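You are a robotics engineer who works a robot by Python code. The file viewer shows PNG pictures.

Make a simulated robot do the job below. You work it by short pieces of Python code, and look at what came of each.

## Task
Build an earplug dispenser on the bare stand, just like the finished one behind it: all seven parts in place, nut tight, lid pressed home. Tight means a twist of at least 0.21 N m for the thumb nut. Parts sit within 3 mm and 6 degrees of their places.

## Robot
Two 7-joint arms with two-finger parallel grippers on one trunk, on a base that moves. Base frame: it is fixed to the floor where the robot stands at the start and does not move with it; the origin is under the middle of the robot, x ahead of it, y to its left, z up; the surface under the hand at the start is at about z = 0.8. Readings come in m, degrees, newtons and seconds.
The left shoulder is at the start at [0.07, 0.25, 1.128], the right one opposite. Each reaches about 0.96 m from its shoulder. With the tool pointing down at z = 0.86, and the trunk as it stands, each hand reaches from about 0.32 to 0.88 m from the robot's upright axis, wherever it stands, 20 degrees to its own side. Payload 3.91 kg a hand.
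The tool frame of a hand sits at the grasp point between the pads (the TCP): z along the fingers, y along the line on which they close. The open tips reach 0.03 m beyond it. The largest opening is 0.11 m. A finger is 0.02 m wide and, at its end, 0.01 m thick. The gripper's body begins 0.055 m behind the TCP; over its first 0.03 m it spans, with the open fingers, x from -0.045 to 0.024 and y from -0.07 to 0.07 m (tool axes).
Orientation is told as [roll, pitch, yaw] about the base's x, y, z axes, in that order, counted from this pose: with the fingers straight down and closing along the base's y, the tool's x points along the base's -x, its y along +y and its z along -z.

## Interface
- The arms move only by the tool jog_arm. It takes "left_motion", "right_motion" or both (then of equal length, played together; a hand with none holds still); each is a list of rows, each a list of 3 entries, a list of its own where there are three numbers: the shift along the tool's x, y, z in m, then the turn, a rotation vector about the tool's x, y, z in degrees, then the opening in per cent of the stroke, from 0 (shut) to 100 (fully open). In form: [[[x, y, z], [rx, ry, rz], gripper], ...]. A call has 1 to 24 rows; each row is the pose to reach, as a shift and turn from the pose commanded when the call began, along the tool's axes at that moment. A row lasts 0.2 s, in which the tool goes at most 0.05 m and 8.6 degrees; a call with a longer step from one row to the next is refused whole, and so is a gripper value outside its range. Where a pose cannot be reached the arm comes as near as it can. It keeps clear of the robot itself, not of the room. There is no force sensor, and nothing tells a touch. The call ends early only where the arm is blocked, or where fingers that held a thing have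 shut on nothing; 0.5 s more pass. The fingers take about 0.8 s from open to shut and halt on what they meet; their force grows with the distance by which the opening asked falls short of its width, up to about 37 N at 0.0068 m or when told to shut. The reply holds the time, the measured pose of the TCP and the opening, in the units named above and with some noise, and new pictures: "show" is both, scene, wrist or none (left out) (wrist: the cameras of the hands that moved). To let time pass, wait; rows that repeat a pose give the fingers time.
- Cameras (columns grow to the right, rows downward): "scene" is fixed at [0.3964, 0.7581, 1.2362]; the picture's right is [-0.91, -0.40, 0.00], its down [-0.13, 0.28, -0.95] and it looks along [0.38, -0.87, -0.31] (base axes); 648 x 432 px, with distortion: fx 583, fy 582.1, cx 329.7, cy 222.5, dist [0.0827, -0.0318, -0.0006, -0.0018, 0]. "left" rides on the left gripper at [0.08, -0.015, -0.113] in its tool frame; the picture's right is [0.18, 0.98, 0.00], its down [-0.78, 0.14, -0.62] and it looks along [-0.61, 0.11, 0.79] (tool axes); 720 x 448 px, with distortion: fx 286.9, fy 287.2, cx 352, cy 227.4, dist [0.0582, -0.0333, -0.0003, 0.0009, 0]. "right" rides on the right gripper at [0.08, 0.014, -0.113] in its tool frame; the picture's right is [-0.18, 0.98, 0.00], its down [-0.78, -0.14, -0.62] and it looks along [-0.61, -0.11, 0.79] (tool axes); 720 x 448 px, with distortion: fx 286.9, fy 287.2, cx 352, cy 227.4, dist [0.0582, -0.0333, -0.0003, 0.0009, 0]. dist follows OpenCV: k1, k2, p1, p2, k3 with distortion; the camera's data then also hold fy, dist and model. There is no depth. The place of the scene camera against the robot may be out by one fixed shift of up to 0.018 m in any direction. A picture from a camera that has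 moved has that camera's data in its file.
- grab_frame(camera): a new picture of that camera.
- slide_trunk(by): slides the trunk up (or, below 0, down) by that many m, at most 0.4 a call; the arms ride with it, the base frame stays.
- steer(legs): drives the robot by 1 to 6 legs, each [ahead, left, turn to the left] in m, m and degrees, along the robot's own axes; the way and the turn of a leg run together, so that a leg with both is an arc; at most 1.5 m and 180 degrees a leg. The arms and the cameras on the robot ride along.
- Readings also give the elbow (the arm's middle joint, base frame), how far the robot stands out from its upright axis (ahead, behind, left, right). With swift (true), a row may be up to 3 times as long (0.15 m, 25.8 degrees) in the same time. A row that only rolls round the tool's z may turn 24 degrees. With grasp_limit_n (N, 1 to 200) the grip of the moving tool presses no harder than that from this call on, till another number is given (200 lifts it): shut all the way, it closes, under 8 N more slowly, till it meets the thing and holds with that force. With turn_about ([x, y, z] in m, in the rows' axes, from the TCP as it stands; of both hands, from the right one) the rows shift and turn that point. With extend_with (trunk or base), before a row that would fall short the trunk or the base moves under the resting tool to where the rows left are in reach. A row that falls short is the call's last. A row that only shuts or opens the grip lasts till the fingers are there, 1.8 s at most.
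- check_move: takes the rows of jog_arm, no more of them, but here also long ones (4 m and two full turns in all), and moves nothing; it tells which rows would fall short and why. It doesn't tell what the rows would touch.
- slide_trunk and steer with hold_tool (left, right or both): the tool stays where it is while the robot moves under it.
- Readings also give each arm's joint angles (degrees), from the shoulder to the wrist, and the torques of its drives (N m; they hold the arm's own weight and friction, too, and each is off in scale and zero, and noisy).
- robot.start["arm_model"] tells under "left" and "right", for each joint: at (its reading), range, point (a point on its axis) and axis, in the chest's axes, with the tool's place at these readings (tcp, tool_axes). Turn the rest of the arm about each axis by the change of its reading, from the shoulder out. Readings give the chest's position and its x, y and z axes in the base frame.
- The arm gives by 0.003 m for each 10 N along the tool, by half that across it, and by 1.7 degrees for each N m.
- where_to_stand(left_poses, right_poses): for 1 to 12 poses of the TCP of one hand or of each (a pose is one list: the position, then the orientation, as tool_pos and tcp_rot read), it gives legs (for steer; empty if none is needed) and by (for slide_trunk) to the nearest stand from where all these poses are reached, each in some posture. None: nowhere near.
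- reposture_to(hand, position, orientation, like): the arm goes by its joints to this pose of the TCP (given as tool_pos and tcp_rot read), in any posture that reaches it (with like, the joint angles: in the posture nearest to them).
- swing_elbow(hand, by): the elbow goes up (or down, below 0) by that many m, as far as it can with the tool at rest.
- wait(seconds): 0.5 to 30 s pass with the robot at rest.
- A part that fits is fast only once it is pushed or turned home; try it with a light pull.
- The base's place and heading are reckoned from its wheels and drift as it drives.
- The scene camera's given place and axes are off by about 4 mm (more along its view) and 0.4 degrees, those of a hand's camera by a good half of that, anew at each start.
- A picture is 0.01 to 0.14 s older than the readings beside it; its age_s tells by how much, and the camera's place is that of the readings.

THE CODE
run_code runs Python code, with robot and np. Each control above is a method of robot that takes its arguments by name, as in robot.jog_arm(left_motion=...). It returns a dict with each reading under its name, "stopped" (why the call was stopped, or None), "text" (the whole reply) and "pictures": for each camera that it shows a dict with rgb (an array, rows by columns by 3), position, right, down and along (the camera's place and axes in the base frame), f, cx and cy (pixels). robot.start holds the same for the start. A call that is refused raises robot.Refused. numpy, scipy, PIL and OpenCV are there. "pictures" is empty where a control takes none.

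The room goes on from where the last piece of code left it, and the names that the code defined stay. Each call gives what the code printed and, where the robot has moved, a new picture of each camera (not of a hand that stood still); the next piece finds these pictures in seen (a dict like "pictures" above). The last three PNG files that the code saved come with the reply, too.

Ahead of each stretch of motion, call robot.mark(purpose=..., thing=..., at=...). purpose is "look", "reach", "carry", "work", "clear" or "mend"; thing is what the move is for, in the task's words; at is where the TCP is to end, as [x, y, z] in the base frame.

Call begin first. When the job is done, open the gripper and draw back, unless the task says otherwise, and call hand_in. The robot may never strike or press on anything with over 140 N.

Request:
begin()

```text
The code runs in /workdir/runs/start0.
t: 0.0
left_tool_pos: [0.5651, 0.1213, 1.1667]
left_tcp_rot: [0.0, 0.1, 0.0]
left_finger_gap: 0.1101
left_joint angles: [100.0, 28.7, -68.6, 93.5, -78.7, 115.2, -110.9]
left_joint torques: [25.43, 0.13, 8.12, -2.15, 0.0, 0.25, -0.05]
left_elbow: [0.4218, 0.4269, 1.1998]
right_tool_pos: [0.4148, -0.2823, 1.1286]
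right_tcp_rot: [0.0, 0.1, 0.0]
right_finger_gap: 0.1102
right_joint angles: [94.8, 60.1, -60.8, 125.1, -67.4, 115.2, -109.3]
right_joint torques: [15.39, -0.27, 7.51, -4.1, -0.02, 0.11, -0.01]
right_elbow: [0.2843, -0.592, 1.155]
trunk travel left (down, up): [-0.563, 0.377]
robot x, y, heading: [-0.0008, 0.0024, 0.0]
stands out: [0.617, 0.29, 0.506, 0.669]
chest position: [0.0029, -0.0012, 1.1288]
chest axes: [[1.0, 0.0, -0.0037], [0.0, 1.0, 0.0007], [0.0037, -0.0007, 1.0]]
at 0 s; pictures: scene, right, left
```

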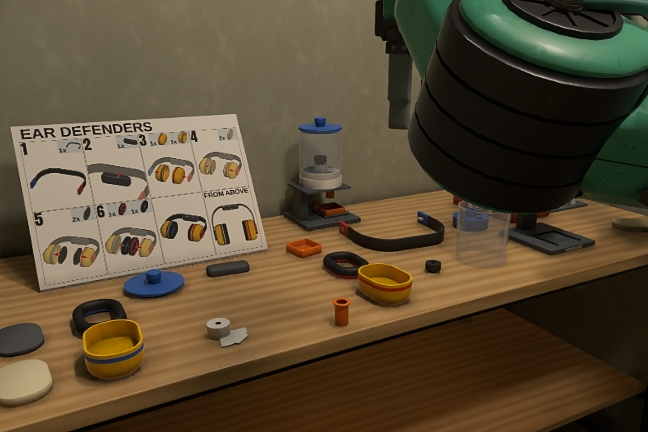

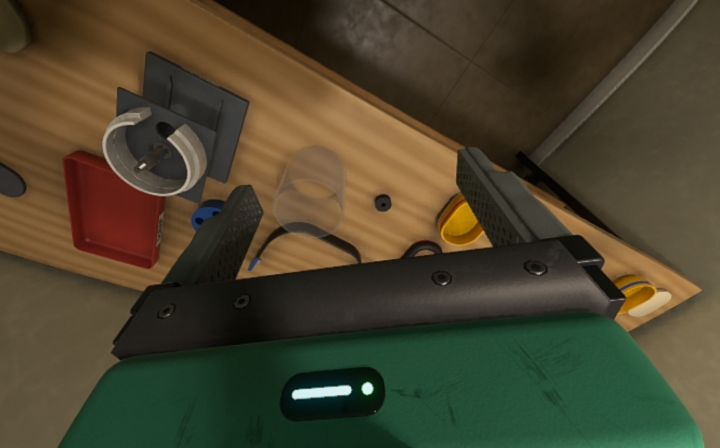

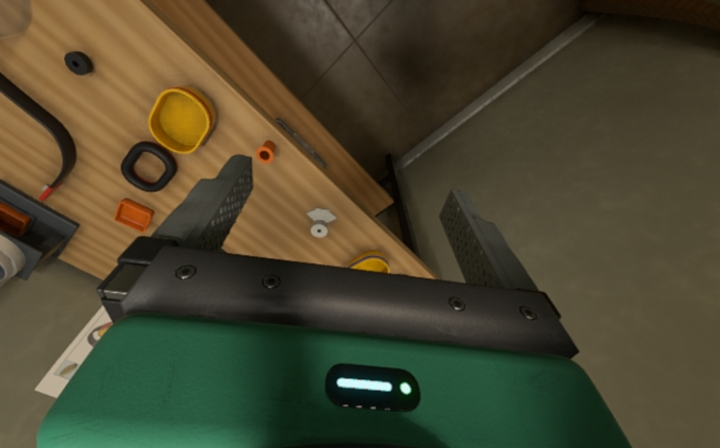

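```python
import cv2, os, json
from PIL import Image
print(os.getcwd())
S=robot.start
print(S.keys())
for k,p in S['pictures'].items():
    print(k,{a:(b if a!='rgb' else b.shape) for a,b in p.items()})
print(json.dumps(S['arm_model'],default=lambda o:o.tolist()))
def crop(p,x0,y0,x1,y1,s,name):
    im=p['rgb'] if isinstance(p,dict) else p
    c=cv2.resize(np.ascontiguousarray(im[y0:y1,x0:x1]),None,fx=s,fy=s,interpolation=cv2.INTER_CUBIC)
    Image.fromarray(c).save(name)
P=S['pictures']
crop(P['scene'],260,100,400,270,6,'a.png')
crop(P['scene'],400,160,648,300,5,'b.png')
crop(P['right'],40,30,420,300,3,'c.png')
```

```text
/workdir/runs/start0
dict_keys(['stopped', 'text', 't', 'left_tool_pos', 'left_tcp_rot', 'left_finger_gap', 'left_joint angles', 'left_joint torques', 'left_elbow', 'right_tool_pos', 'right_tcp_rot', 'right_finger_gap', 'right_joint angles', 'right_joint torques', 'right_elbow', 'trunk travel left (down, up)', 'robot x, y, heading', 'stands out', 'chest position', 'chest axes', 'pictures', 'arm_model'])
scene {'position': array([0.3964, 0.7581, 1.2362]), 'right': array([-0.9146, -0.4043,  0.    ]), 'down': array([-0.1251,  0.283 , -0.9509]), 'along': array([ 0.3844, -0.8697, -0.3095]), 'f': 583.0, 'cx': 329.7, 'cy': 222.5, 'fy': 582.1, 'dist': array([ 0.0827, -0.0318, -0.0006, -0.0018,  0.    ]), 'model': 'radial', 'age_s': 0.1, 'rgb': (432, 648, 3)}
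right {'position': array([ 0.3325, -0.268 ,  1.2414]), 'right': array([1.772e-01, 9.841e-01, 4.000e-04]), 'down': array([ 0.7772, -0.1402,  0.6134]), 'along': array([ 0.6037, -0.1084, -0.7897]), 'f': 286.9, 'cx': 352.0, 'cy': 227.4, 'fy': 287.2, 'dist': array([ 0.0582, -0.0333, -0.0003,  0.0009,  0.    ]), 'model': 'radial', 'age_s': 0.103, 'rgb': (448, 720, 3)}
left {'position': array([0.4836, 0.1069, 1.2816]), 'right': array([-0.1782,  0.984 ,  0.0014]), 'down': array([0.7758, 0.1396, 0.6153]), 'along': array([ 0.6053,  0.1108, -0.7883]), 'f': 286.9, 'cx': 352.0, 'cy': 227.4, 'fy': 287.2, 'dist': array([ 0.0582, -0.0333, -0.0003,  0.0009,  0.    ]), 'model': 'radial', 'age_s': 0.095, 'rgb': (448, 720, 3)}
{"left": {"at": [100.03, 28.68, -68.58, 93.55, -78.72, 115.22, -110.94], "range": [[-66.0, 170.0], [-23.0, 147.0], [-147.0, 147.0], [2.0, 144.0], [-164.0, 164.0], [-115.0, 115.0], [-172.0, 172.0]], "point": [[0.0658, 0.1752, 0.0005], [0.0658, 0.2508, 0.0004], [0.1694, 0.3084, 0.0191], [0.4186, 0.4265, 0.0714], [0.4743, 0.3351, 0.1259], [0.5549, 0.1226, 0.2338], [0.5553, 0.1225, 0.1788]], "axis": [[0.0, -1.0, 0.0007], [-0.1778, 0.0007, 0.9841], [-0.8634, -0.48, -0.1556], [0.338, -0.321, -0.8847], [-0.3206, 0.8446, -0.4289], [0.9339, 0.3575, 0.0059], [-0.0066, 0.0008, 1.0]], "slides": [false, false, false, false, false, false, false], "tcp": [0.5562, 0.1224, 0.0438], "tool_axes": [[-1.0, -0.0002, -0.0066], [-0.0002, 1.0, -0.0008], [0.0066, -0.0008, -1.0]]}, "right": {"at": [94.81, 60.08, -60.79, 125.07, -67.4, 115.16, -109.3], "range": [[-66.0, 170.0], [-23.0, 147.0], [-147.0, 147.0], [2.0, 144.0], [-164.0, 164.0], [-115.0, 115.0], [-172.0, 172.0]], "point": [[0.0658, -0.1736, 0.0007], [0.0658, -0.2492, 0.0008], [0.1254, -0.3532, 0.0061], [0.2787, -0.5871, 0.0295], [0.3301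, -0.4951, 0.0871], [0.4047, -0.2801, 0.1944], [0.405, -0.2802, 0.1394]], "axis": [[0.0, -1.0, 0.0007], [0.0876, -0.0007, -0.9962], [0.4968, -0.8667, 0.0443], [-0.4978, -0.2428, 0.8326], [0.2963, 0.8546, 0.4264], [-0.9438, 0.3304, -0.0063], [0.0064, -0.0009, -1.0]], "slides": [false, false, false, false, false, false, false], "tcp": [0.4059, -0.2803, 0.0044], "tool_axes": [[-1.0, -0.0002, -0.0064], [-0.0002, 1.0, -0.0009], [0.0064, -0.0009, -1.0]]}}
at 0 s; pictures: a.png, b.png, c.png
```

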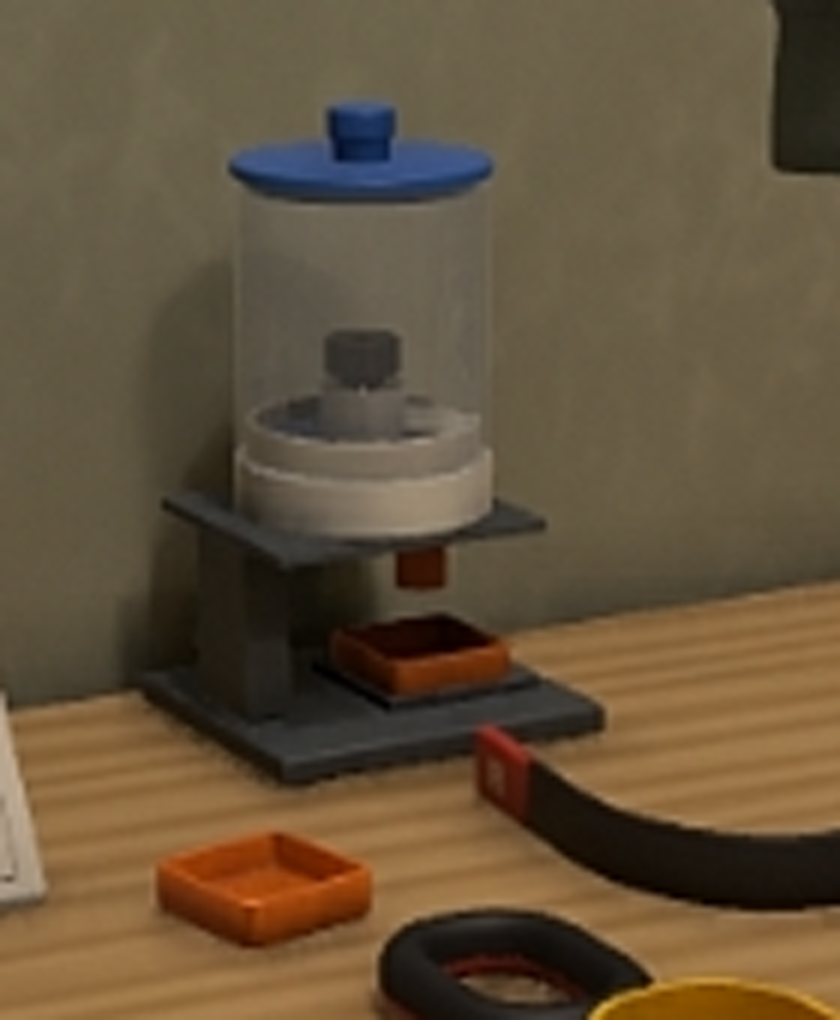

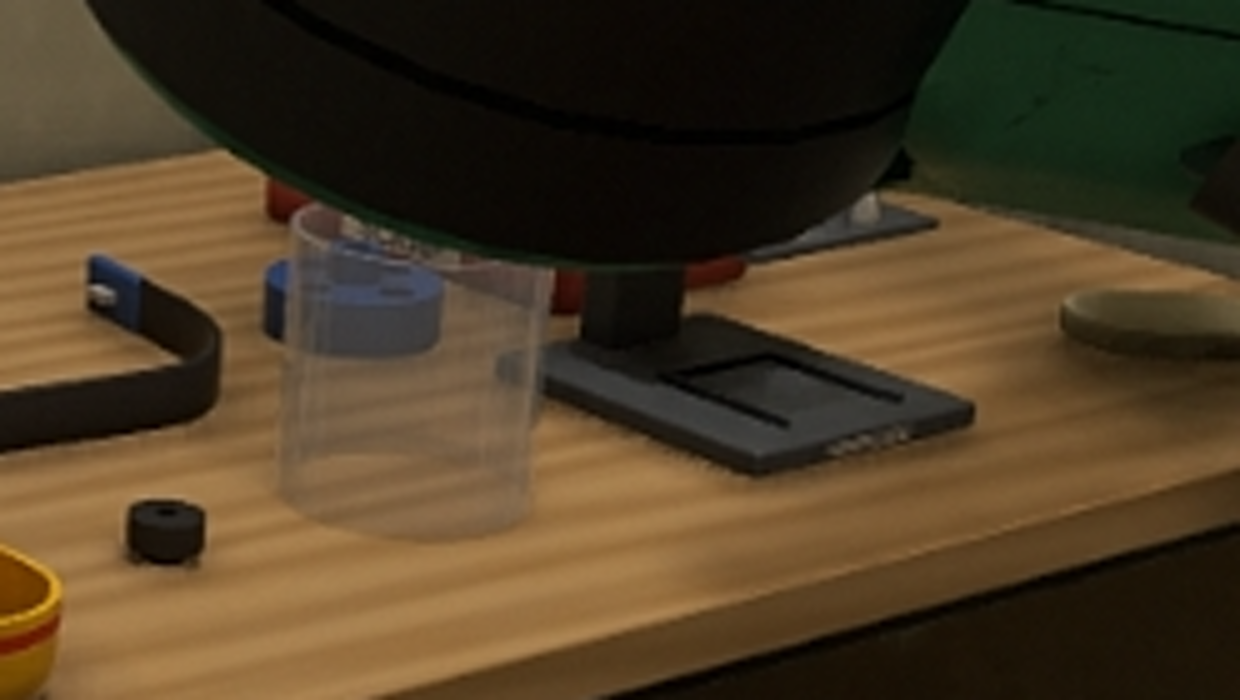

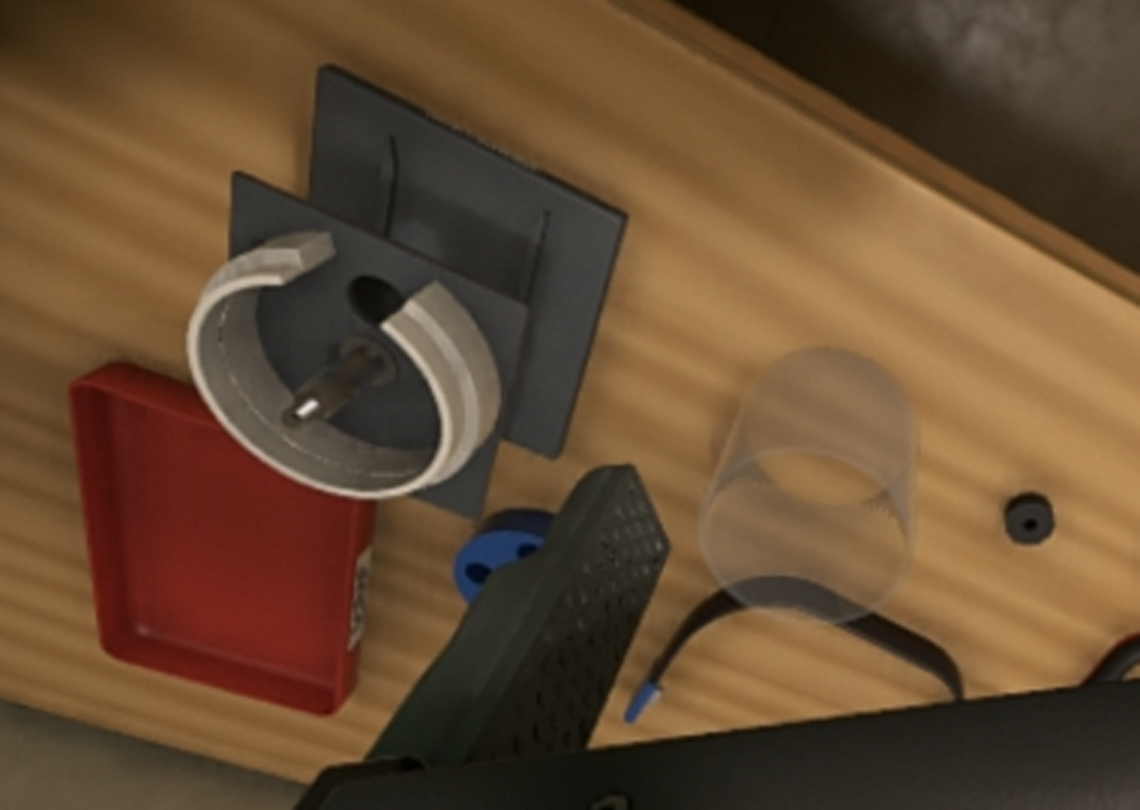

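```python
from scipy.spatial.transform import Rotation as Rot
from scipy.optimize import least_squares
np.set_printoptions(precision=4,suppress=True,linewidth=150)
def KK(p): return np.array([[p['f'],0,p['cx']],[0,p['fy'],p['cy']],[0,0,1.]])
def RR(p):
    M=np.array([p['right'],p['down'],p['along']],float)
    u,s,vt=np.linalg.svd(M); return u@vt
def proj(p,X):
    X=np.asarray(X,float); sh=X.shape[:-1]
    c=(X.reshape(-1,3)-p['position'])@RR(p).T
    x=c[:,0]/c[:,2]; y=c[:,1]/c[:,2]
    k1,k2,p1,p2,k3=p['dist']; r2=x*x+y*y
    d=1+k1*r2+k2*r2*r2
    xd=x*d+2*p1*x*y+p2*(r2+2*x*x); yd=y*d+p1*(r2+2*y*y)+2*p2*x*y
    uv=np.stack([xd*p['f']+p['cx'],yd*p['fy']+p['cy']],-1)
    uv[(c[:,2]<=0)|(r2>2.9)]=-1e4
    return uv.reshape(sh+(2,))
def ray(p,uv):
    uv=np.asarray(uv,float).reshape(-1,1,2)
    n=cv2.undistortPointsIter(uv,KK(p),np.array(p['dist'],float),None,None,(cv2.TERM_CRITERIA_COUNT|cv2.TERM_CRITERIA_EPS,100,1e-9)).reshape(-1,2) if hasattr(cv2,'undistortPointsIter') else cv2.undistortPoints(uv,KK(p),np.array(p['dist'],float)).reshape(-1,2)
    d=np.c_[n,np.ones(len(n))]@RR(p)
    return d/np.linalg.norm(d,axis=1)[:,None]
def onz(p,uv,z):
    d=ray(p,uv); t=(z-p['position'][2])/d[:,2]
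    return np.squeeze(p['position']+d*t[:,None])
def tri(obs):
    A=np.zeros((3,3));b=np.zeros(3)
    for p,uv in obs:
        d=ray(p,uv)[0]; M=np.eye(3)-np.outer(d,d); A+=M; b+=M@p['position']
    X=np.linalg.solve(A,b)
    return X,[np.round(proj(p,X)-uv,1) for p,uv in obs]
def ortho(p,z,xr,yr,res,name=None,grid=0.1):
    xs=np.arange(xr[1],xr[0],-res); ys=np.arange(yr[1],yr[0],-res)
    Y,X=np.meshgrid(ys,xs)
    uv=proj(p,np.stack([X,Y,np.full_like(X,z)],-1)).astype(np.float32)
    im=cv2.remap(p['rgb'],uv[...,0],uv[...,1],cv2.INTER_CUBIC)
    if grid:
        for g in np.arange(np.ceil(xr[0]/grid)*grid,xr[1],grid):
            r=int(round((xr[1]-g)/res)); im[r:r+1,::4]=(255,255,0); cv2.putText(im,'%.2f'%g,(2,r-2),0,0.4,(255,255,0))
        for g in np.arange(np.ceil(yr[0]/grid)*grid,yr[1],grid):
            c=int(round((yr[1]-g)/res)); im[::4,c:c+1]=(255,255,0); cv2.putText(im,'%.2f'%g,(c+2,12),0,0.4,(255,255,0))
    if name: Image.fromarray(im).save(name)
    return im
print('nut',tri([(P['scene'],(433,262)),(P['right'],(383,204.5)),(P['left'],(75,63))]))
print('nut',tri([(P['right'],(383,204.5)),(P['left'],(75,63))]))
print('spout',tri([(P['scene'],(342,302)),(P['left'],(265,155))]))
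print('shield',tri([(P['scene'],(218,322)),(P['left'],(319,231))]))
ims=[ortho(P[k],0.8,(0.0,1.3),(-0.9,0.6),0.0015,k+'.png') for k in P]
```

```text
nut (array([ 0.6252, -0.263 ,  0.8169]), [array([4.2, 3.3]), array([0.8, 4. ]), array([-0.4,  2. ])])
nut (array([ 0.6222, -0.2641,  0.8118]), [array([-0.3,  1.1]), array([ 0.7, -1.3])])
spout (array([0.7053, 0.004 , 0.8406]), [array([2.2, 1.2]), array([0.2, 2.4])])
shield (array([0.8626, 0.1072, 0.8223]), [array([2.1, 1.7]), array([0. , 1.9])])
at 0 s; pictures: scene.png, right.png, left.png
```

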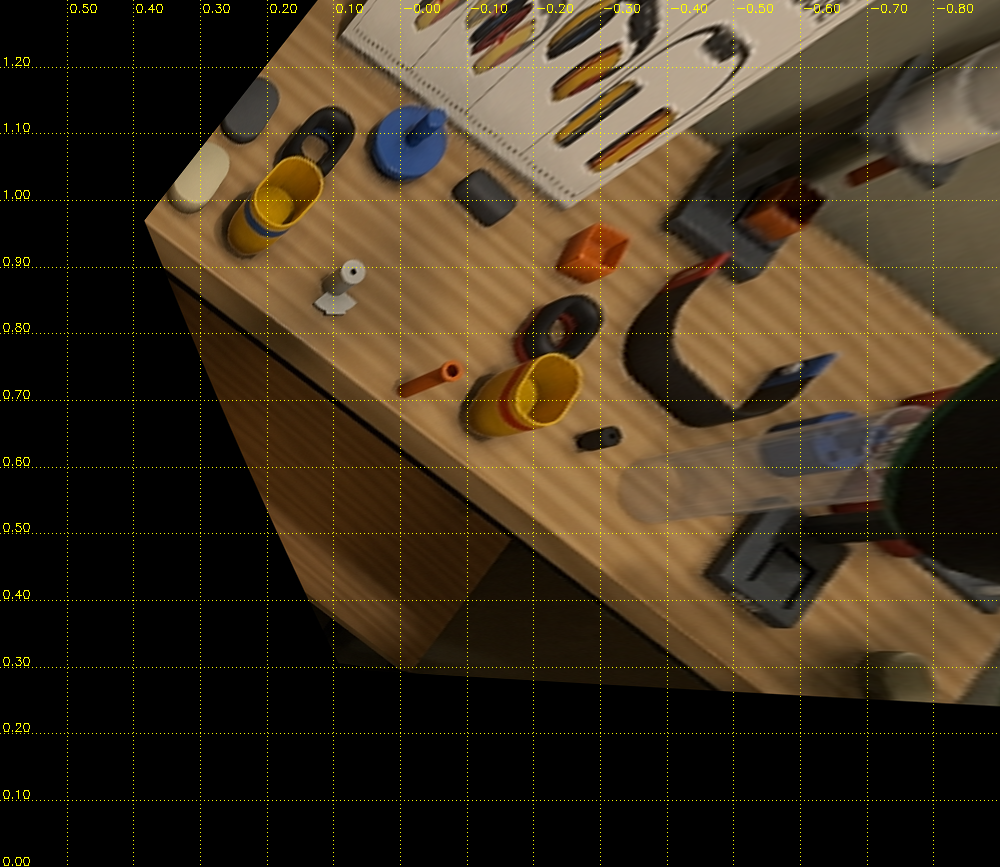

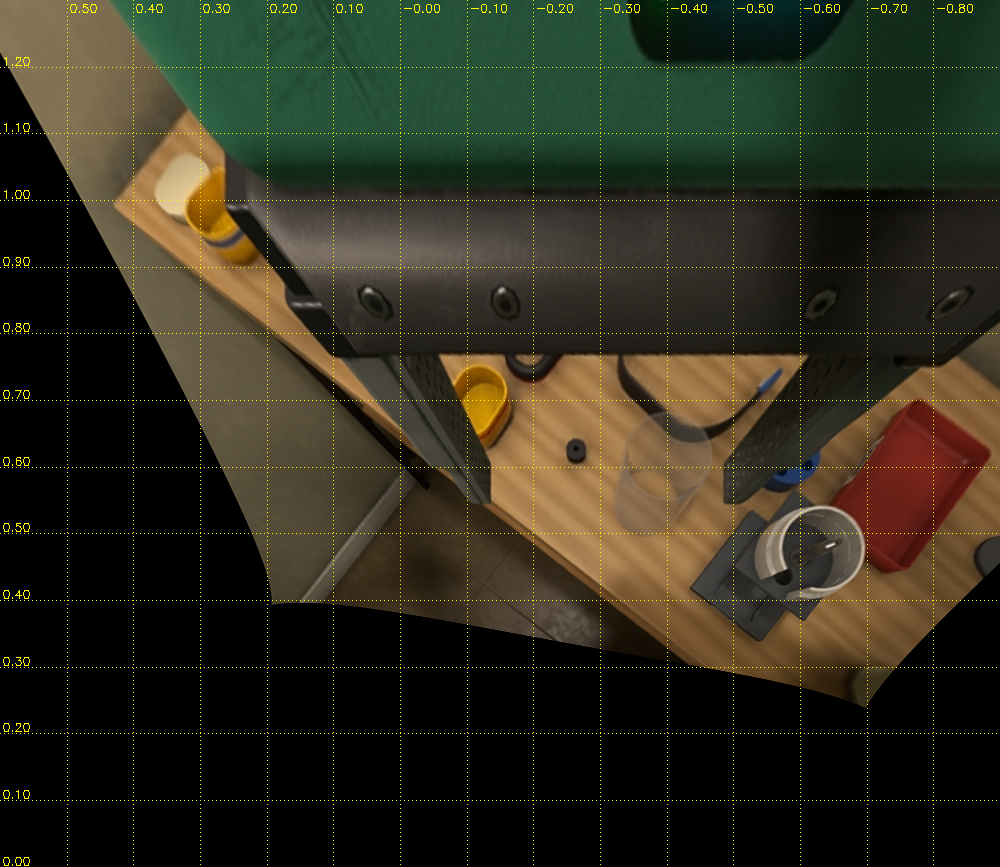

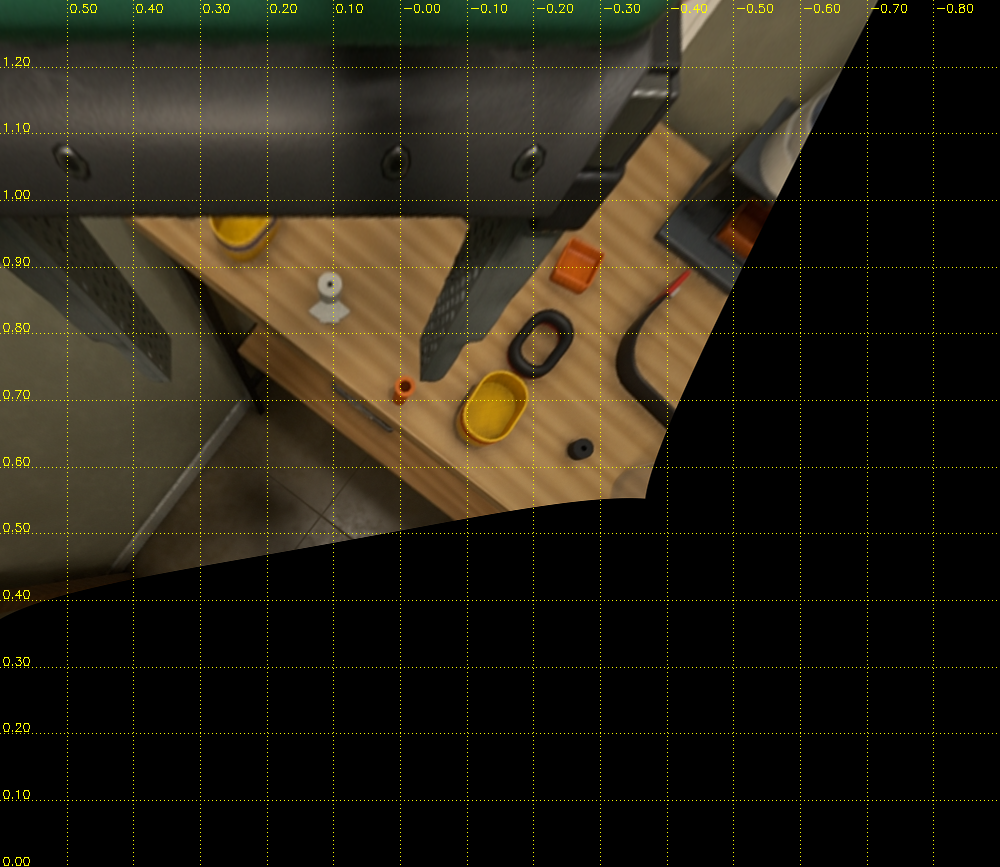

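```python
def grab(cam,n=4):
    ps=[]
    for i in range(n):
        r=robot.grab_frame(camera=cam); ps.append(r['pictures'][cam])
    p=dict(ps[-1]); p['rgb']=np.mean([q['rgb'].astype(float) for q in ps],0).round().astype(np.uint8)
    for k in ['position','right','down','along']: p[k]=np.mean([q[k] for q in ps],0)
    p['cam']=cam; p['reply']={k:v for k,v in r.items() if k!='pictures'}
    p['pos_sd']=np.std([q['position'] for q in ps],0)
    return p
s0=grab('scene',8); r0=grab('right',8); l0=grab('left',8)
print(r0['reply'],r0['pos_sd'])
def gam(im,g=0.7): return (255*(im/255.)**g).astype(np.uint8)
def mont(items,name,g=0.75):
    ims=[]
    for p,(x0,y0,x1,y1),s in items:
        im=p['rgb'] if isinstance(p,dict) else p
        ims.append(gam(cv2.resize(np.ascontiguousarray(im[y0:y1,x0:x1]),None,fx=s,fy=s,interpolation=cv2.INTER_LANCZOS4),g))
    H=max(i.shape[0] for i in ims)
    Image.fromarray(np.hstack([np.pad(i,((0,H-i.shape[0]),(0,0),(0,0))) for i in ims])).save(name)
mont([(s0,(280,140,365,232),10)],'a.png')
mont([(s0,(200,310,256,355),10),(s0,(325,292,360,332),10),(s0,(118,262,190,302),8)],'b.png')
mont([(r0,(95,80,225,210),7),(l0,(300,200,345,245),12)],'c.png')
```

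```text
{'stopped': None, 'text': 'taken', 'taken': ''} [0. 0. 0.]
at 0 s; pictures: a.png, b.png, c.png
```

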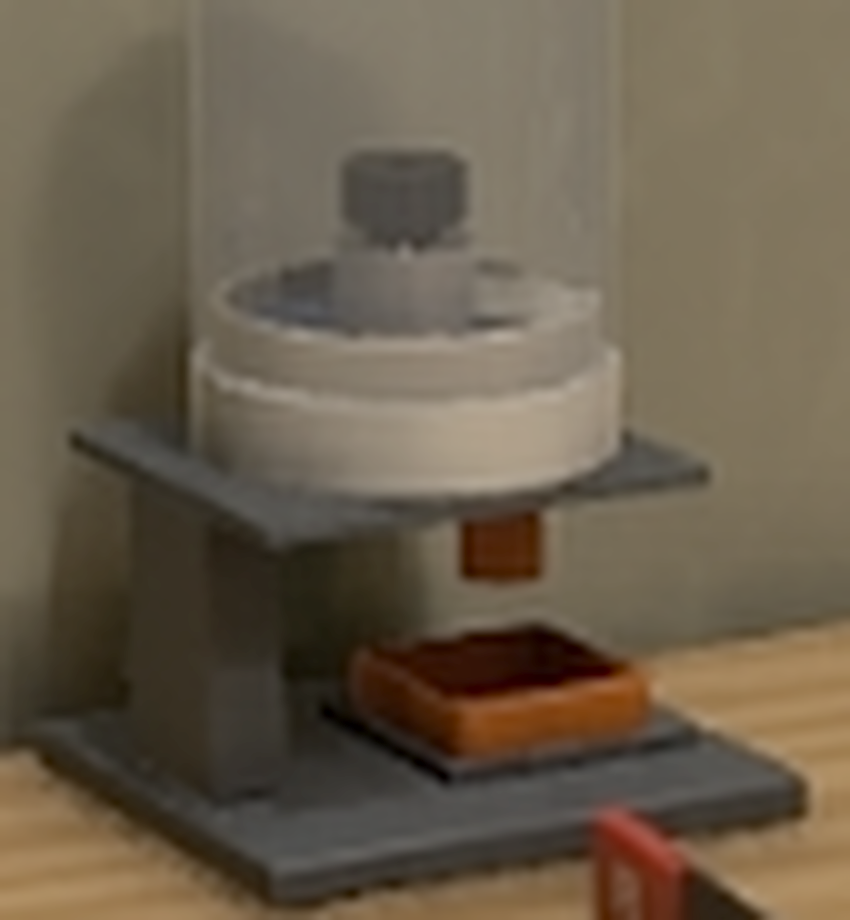

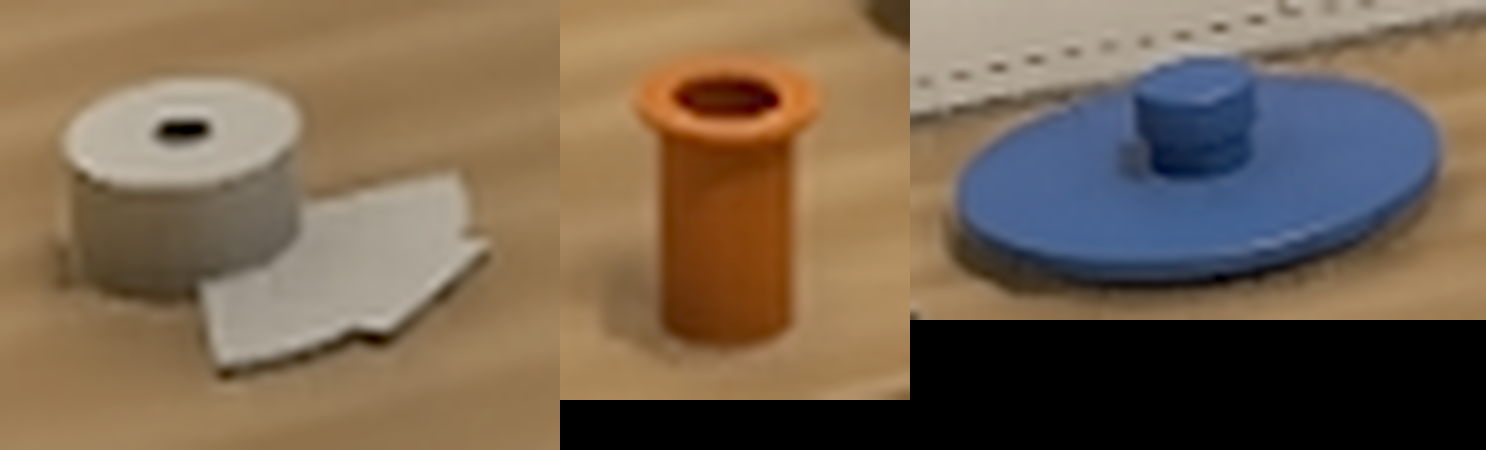

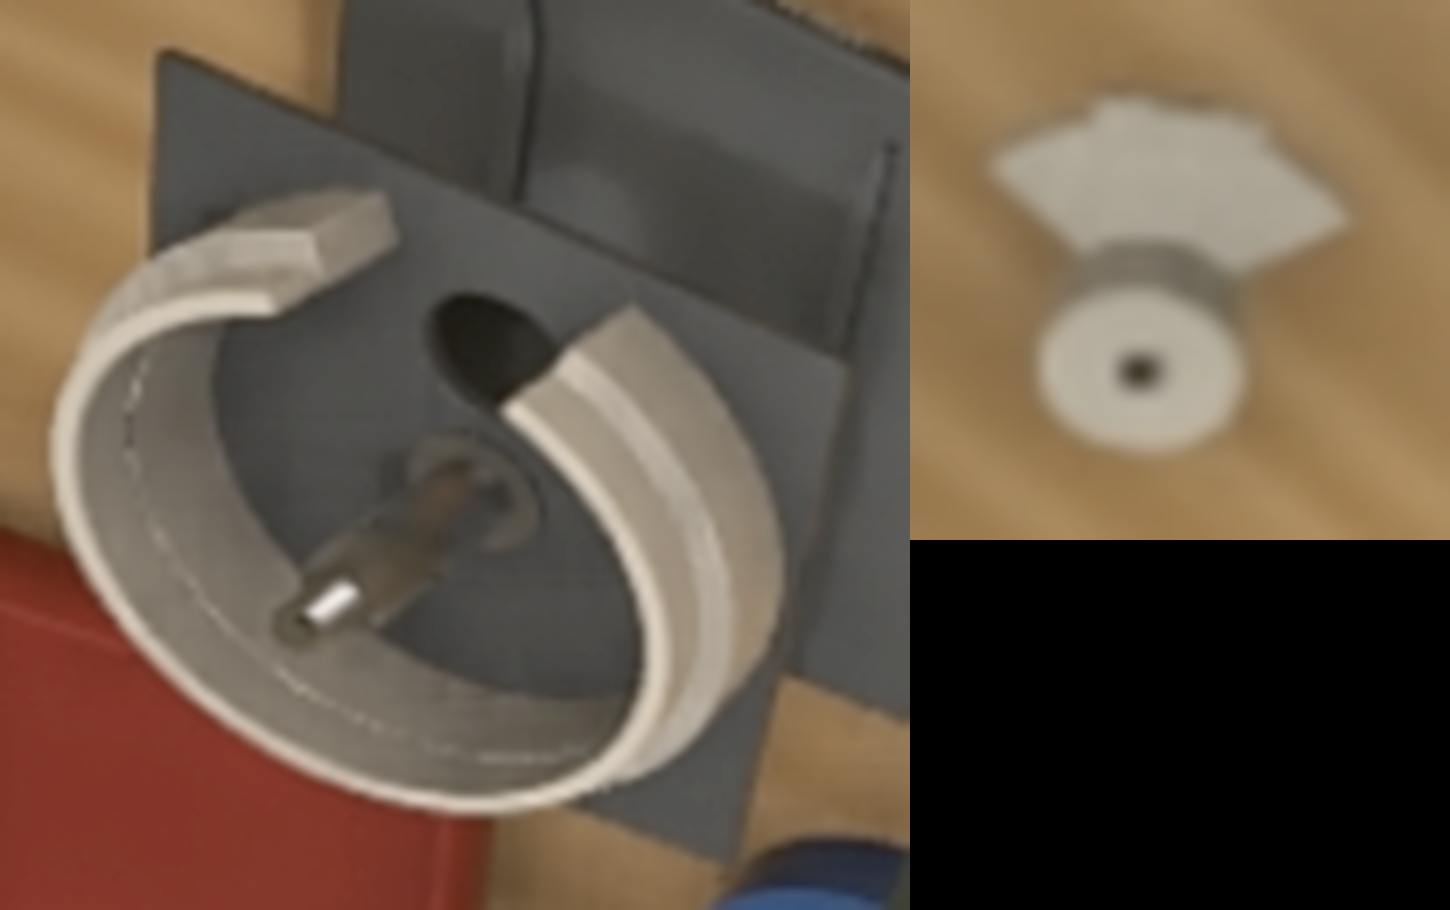

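```python
pts={'bFR':((148,51.7),(594.2,240.2)),'bFL':((249,101.4),(551,251)),'bBL':((225.4,182),(499,230.6)),'dFR':((117.6,87.3),(587.2,203.6))}
for k,(a,b) in pts.items(): print(k,tri([(r0,a),(s0,b)]),onz(r0,a,0.81))
for n,uv in dict(dFR=(117.6,87.3),dFL=(215.7,131.7),dBL=(200.4,203),spb=(95+475/7,80+492/7),hole=(95+495/7,80+352/7)).items(): print(n,onz(r0,uv,0.88))
for n,uv in dict(r1=(40+392/3,30+137/3),r2=(40+547/3,30+212/3),r1b=(40+385/3,30+237/3),r2b=(40+527/3,30+303/3)).items(): print(n,onz(r0,uv,0.813))
print('edge',onz(r0,[(245,0),(420,104),(700,291)],0.8))
try:
    print(robot.where_to_stand(left_poses=[[1.08,0.0,0.85,0,0,-20],[0.44,-0.54,1.05,0,0,-70],[0.44,-0.54,0.92,0,0,-70],[0.9,-0.26,0.84,0,0,-40]],right_poses=[[0.44,-0.54,1.05,0,0,-38],[0.62,-0.26,0.84,0,0,-38],[0.6,-0.57,0.84,0,0,-38]])['text'])
except Exception as e: print(e)
```

```text
bFR (array([ 0.3496, -0.5279,  0.8185]), [array([ 4.7, 10.1]), array([5.9, 1. ])]) [ 0.3387 -0.5324  0.81  ]
bFL (array([ 0.4263, -0.4295,  0.8149]), [array([2.3, 8.4]), array([5.5, 1.9])]) [ 0.4163 -0.43    0.81  ]
bBL (array([ 0.541 , -0.522 ,  0.8111]), [array([1.4, 6.4]), array([4.3, 2.6])]) [ 0.5296 -0.5195  0.81  ]
dFR (array([ 0.3729, -0.5361,  0.8925]), [array([ 5.2, 10.4]), array([5.5, 1.2])]) [ 0.3693 -0.5979  0.81  ]
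dFR [ 0.3633 -0.5444  0.88  ]
dFL [ 0.4293 -0.4588  0.88  ]
dBL [ 0.5241 -0.5302  0.88  ]
spb [ 0.4406 -0.5371  0.88  ]
hole [ 0.4174 -0.5186  0.88  ]
r1 [ 0.3685 -0.5175  0.813 ]
r2 [ 0.4087 -0.4649  0.813 ]
r1b [ 0.4064 -0.5443  0.813 ]
r2b [ 0.4463 -0.4937  0.813 ]
edge [[ 0.3111 -0.3934  0.8   ]
 [ 0.4651 -0.1918  0.8   ]
 [ 0.996   0.4293  0.8   ]]
legs: [[0.3, -0.225, 0.0], [0.0, 0.0, -30.0]]
by: -0.1
at 0 s; pictures: scene
```

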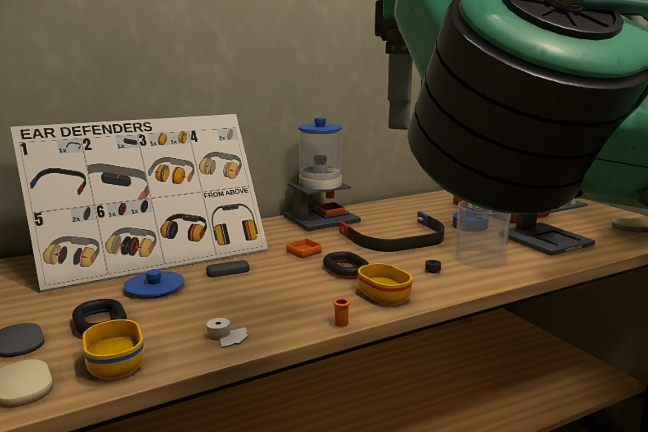

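```python
TH=-37.5
RT=Rot.from_euler('z',TH,degrees=True).as_matrix()   # T->base
def toT(x): return np.asarray(x,float)@RT
def toB(x): return np.asarray(x,float)@RT.T
R0=np.diag([-1.,1,-1])
def Rrpy(r,p,y): return Rot.from_euler('xyz',[r,p,y],degrees=True).as_matrix()@R0
def rpy(R): return Rot.from_matrix(R@R0).as_euler('xyz',degrees=True)
def Rz(a): return Rot.from_euler('z',a,degrees=True).as_matrix()
AM=S['arm_model']
def fk(h,q):
    m=AM[h]; R=np.eye(3); t=np.zeros(3); ps=[]; ax=[]
    for i in range(7):
        a=np.array(m['axis'][i]); a=a/np.linalg.norm(a); p=np.array(m['point'][i])
        ps.append(R@p+t); ax.append(R@a)
        Ri=Rot.from_rotvec(a*np.radians(q[i]-m['at'][i])).as_matrix()
        t=t+R@(p-Ri@p); R=R@Ri
    return R@np.array(m['tcp'])+t, R@np.array(m['tool_axes']).T, np.array(ps), np.array(ax)
def ik(h,p,R,q0=None):
    m=AM[h]; rg=np.array(m['range']); q0=np.clip(m['at'] if q0 is None else q0,rg[:,0]+1,rg[:,1]-1)
    def f(q):
        a,b,_,_=fk(h,q); return np.r_[(a-p)*1000,Rot.from_matrix(b@R.T).as_rotvec()*300,(q-q0)*0.002]
    s=least_squares(f,q0,bounds=(rg[:,0],rg[:,1])); return s.x,np.linalg.norm(s.fun[:6])
def rel(p0,Ra,p,R): return [list(map(float,Ra.T@(np.asarray(p)-p0))),list(map(float,Rot.from_matrix(Ra.T@R).as_rotvec(degrees=True)))]
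def test(h,base,dz,poses):
    u0,v0,hd=base; Rb=Rz(hd)
    p0=np.array(S[h+'_tool_pos']);Ra=Rrpy(*S[h+'_tcp_rot']);rows=[];q=None
    for n,p,o in poses:
        pp=Rb.T@(np.array(p)-[u0,v0,dz]); R=Rb.T@Rrpy(*o)
        q,e=ik(h,pp-np.array(S['chest position']),R,q)
        print(n,q.round(0),round(e,1),'elbow z',round(fk(h,q)[2][3][2]+1.129+dz,2))
        rows.append(rel(p0,Ra,pp,R)+[50])
    print(robot.check_move(**{h+'_motion':rows})['text'])
LP=[('spout',(.555,.434,.85),(0,0,-10)),('up',(.555,.434,1.05),(0,0,-10)),('over',(.65,-.158,1.05),(0,0,-60)),('hole',(.65,-.158,.91),(0,0,-60)),('lidon',(.678,-.158,1.07),(0,0,-60)),('lid',(.854,.66,.85),(0,0,0)),('tray',(.871,.344,.84),(0,-25,-20)),('trayin',(.63,-.158,.84),(0,-25,0))]
RP=[('wheel',(.823,-.084,.85),(0,0,0)),('over',(.678,-.158,1.05),(0,0,0)),('on',(.678,-.158,.93),(0,0,0)),('nut',(.653,.171,.84),(0,0,60)),('nuton',(.678,-.158,.96),(0,0,120)),('nuton',(.678,-.158,.96),(0,0,-50))]
test('left',(0.16,0.05,0),0,LP)
test('right',(0.16,0.05,0),0,RP)
```

```text
spout [  74.   82.  -90.  130. -101.   80. -141.] 0.0 elbow z 1.11
up [  94.   81.  -74.  129.  -77.  105. -141.] 0.0 elbow z 1.14
over [  98.  -11.  -82.   76.  -84.   98. -153.] 0.0 elbow z 1.19
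hole [  87.  -10.  -92.   78.  -92.   88. -152.] 0.0 elbow z 1.11
lidon [  99.  -11.  -81.   70.  -83.  100. -157.] 0.0 elbow z 1.2
lid [  86.   56.  -98.   59.  -90.   77. -172.] 43.3 elbow z 1.11
tray [  81.   49.  -94.   88. -105.   56. -156.] 0.0 elbow z 1.08
trayin [  76.  -10.  -96.   90. -128.   92.  -78.] 0.0 elbow z 1.04
left hand would fall short: row 6, 7 (row 6: joint 7 at its end (1 is at the shoulder); short by 0.127 m and 9.0 degrees; another posture of the arm reaches the last pose; with extend_with the robot looks for a place from which the rows are in reach)
wheel [  77.   27.  -84.   81. -101.   89. -127.] 0.0 elbow z 1.05
over [  91.   46.  -74.  112.  -83.  105. -113.] 0.0 elbow z 1.14
on [  81.   48.  -80.  114.  -94.   95. -114.] 0.0 elbow z 1.09
nut [  78.    2.  -91.   90. -102.   88. -152.] 0.0 elbow z 1.04
nuton [ 134.   19. -147.  136. -114.   41. -172.] 166.3 elbow z 1.38
nuton [ 135.   29. -147.  114.  -59.   52.  -76.] 0.0 elbow z 1.37
right hand would fall short: row 5, 6 (row 5: joint 7 at its end (1 is at the shoulder); short by 0.238 m and 41.0 degrees; another posture of the arm reaches the last pose; with extend_with the robot looks for a place from which the rows are in reach)
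at 0 s; pictures: scene
```

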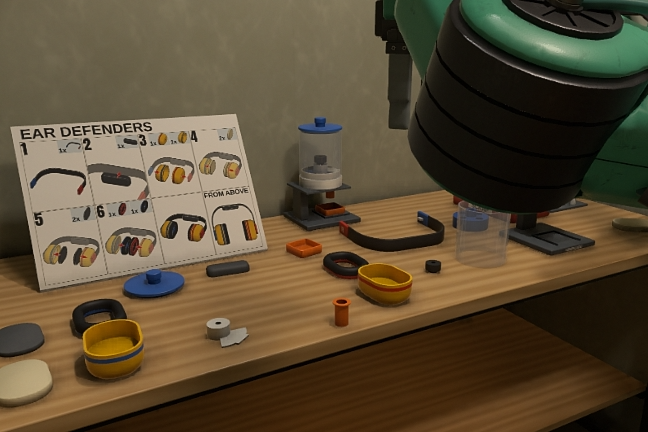

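```python
tb=toB([0.15,0.07,0]); th=np.radians(TH-5)
V=np.array([[np.sin(th),-(1-np.cos(th))],[1-np.cos(th),np.sin(th)]])/th
way=np.linalg.solve(V,tb[:2]-np.array(S['robot x, y, heading'][:2]))
at=tb+Rz(TH-5)@np.array(S['left_tool_pos'])
robot.mark(purpose='reach',thing='the dispenser parts and the bare stand',at=[float(a) for a in at])
r=robot.steer(legs=[[float(way[0]),float(way[1]),TH-5]])
print(r['text']); last=r
s1=grab('scene',6); r1=grab('right',6); l1=grab('left',6)
```

```text
t: 5.9
left_tool_pos: [0.6625, -0.134, 1.1665]
left_tcp_rot: [0.1, 0.1, -24.6]
left_finger_gap: 0.1101
left_joint angles: [100.1, 28.6, -68.6, 93.5, -78.7, 115.3, -110.9]
left_joint torques: [25.67, 0.52, 7.76, -1.91, -0.02, 0.15, -0.15]
left_elbow: [0.6622, 0.2023, 1.1974]
right_tool_pos: [0.36, -0.4367, 1.1277]
right_tcp_rot: [0.1, 0.2, -24.7]
right_finger_gap: 0.1102
right_joint angles: [94.8, 60.1, -60.8, 125.1, -67.4, 115.1, -109.3]
right_joint torques: [14.83, -0.43, 7.65, -4.47, 0.03, 0.16, 0.03]
right_elbow: [0.1116, -0.6626, 1.1559]
trunk travel left (down, up): [-0.563, 0.377]
robot x, y, heading: [0.0997, -0.0115, -24.6]
stands out: [0.617, 0.29, 0.506, 0.669]
chest position: [0.1036, -0.0109, 1.1274]
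chest axes: [[0.909, -0.4167, -0.0037], [0.4167, 0.909, 0.0007], [0.0031, -0.0022, 1.0]]
stopped in leg 1: the robot was blocked (the scanner: something stands in an arm's way); the commanded pose is now the measured one
at 6 s; pictures: scene, right, left
```

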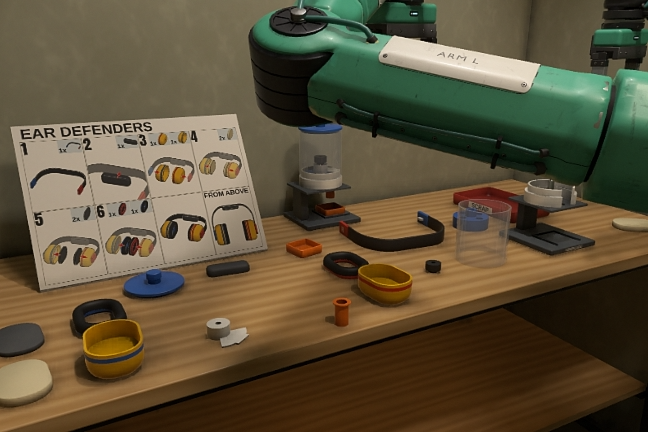

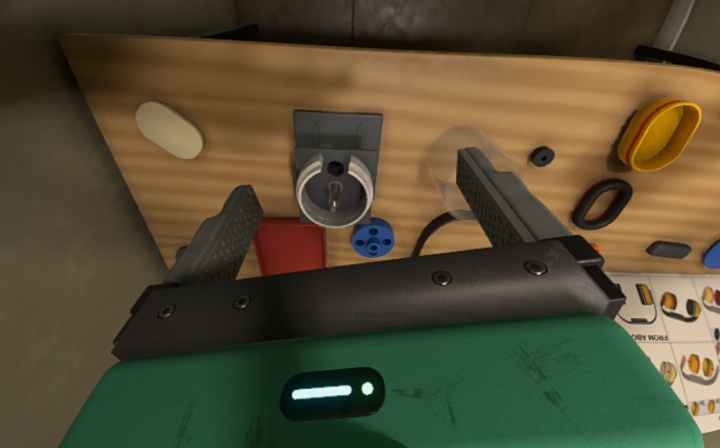

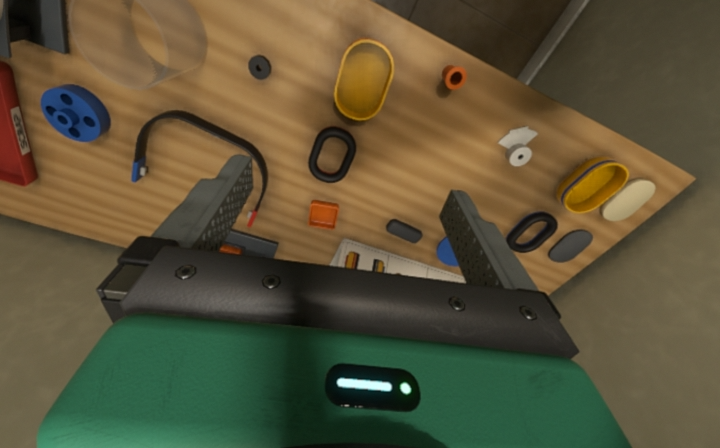

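```python
print('table right end',toT(onz(r1,[(60,35),(100,140),(165,275)],0.8)))
print('front edge',toT(onz(r1,[(250,42),(450,52),(700,66)],0.8)),toT(onz(l1,[(380,2),(530,88),(696,178)],0.8)))
print('back edge',toT(onz(l1,[(5,215),(120,245),(310,268)],0.8)))
d=toT(ray(s1,(529,60))[0]); c=toT(s1['position']); print(c,d)
for u in (1.13,1.16,1.2,1.25): print(c+d*(u-c[0])/d[0])
print('floor wall right',toT(onz(r1,[(235,2),(238,28)],0.0)),'left',toT(onz(l1,[(520,80),(575,5)],0.0)))
print(toT(r['right_elbow']),toT(r['left_elbow']),toT([.0997,-.0115,0]))
mont([(r1,(0,0,400,250),3)],'a.png',0.5)
mont([(s1,(400,0,648,300),4)],'b.png',0.6)
```

```text
table right end [[ 0.5192 -0.5016  0.8   ]
 [ 0.658  -0.5137  0.8   ]
 [ 0.961  -0.52    0.8   ]]
front edge [[ 0.5172 -0.2612  0.8   ]
 [ 0.5164 -0.0029  0.8   ]
 [ 0.5131  0.3415  0.8   ]] [[0.5197 0.2999 0.8   ]
 [0.523  0.5562 0.8   ]
 [0.5194 0.953  0.8   ]]
back edge [[ 1.1247 -0.2493  0.8   ]
 [ 1.1202 -0.0343  0.8   ]
 [ 1.0281  0.369   0.8   ]]
[-0.147   0.8429  1.2362] [ 0.6852 -0.7271 -0.0437]
[ 1.13   -0.5122  1.1547]
[ 1.16   -0.5441  1.1528]
[ 1.2    -0.5865  1.1502]
[ 1.25   -0.6396  1.147 ]
floor wall right [[ 0.4955 -0.5234  0.    ]
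 [ 0.5669 -0.5276  0.    ]] left [[0.5017 0.9805 0.    ]
 [0.2413 0.9859 0.    ]]
[ 0.4919 -0.4577  1.1559] [0.4022 0.5636 1.1974] [0.0861 0.0516 0.    ]
at 6 s; pictures: a.png, b.png
```

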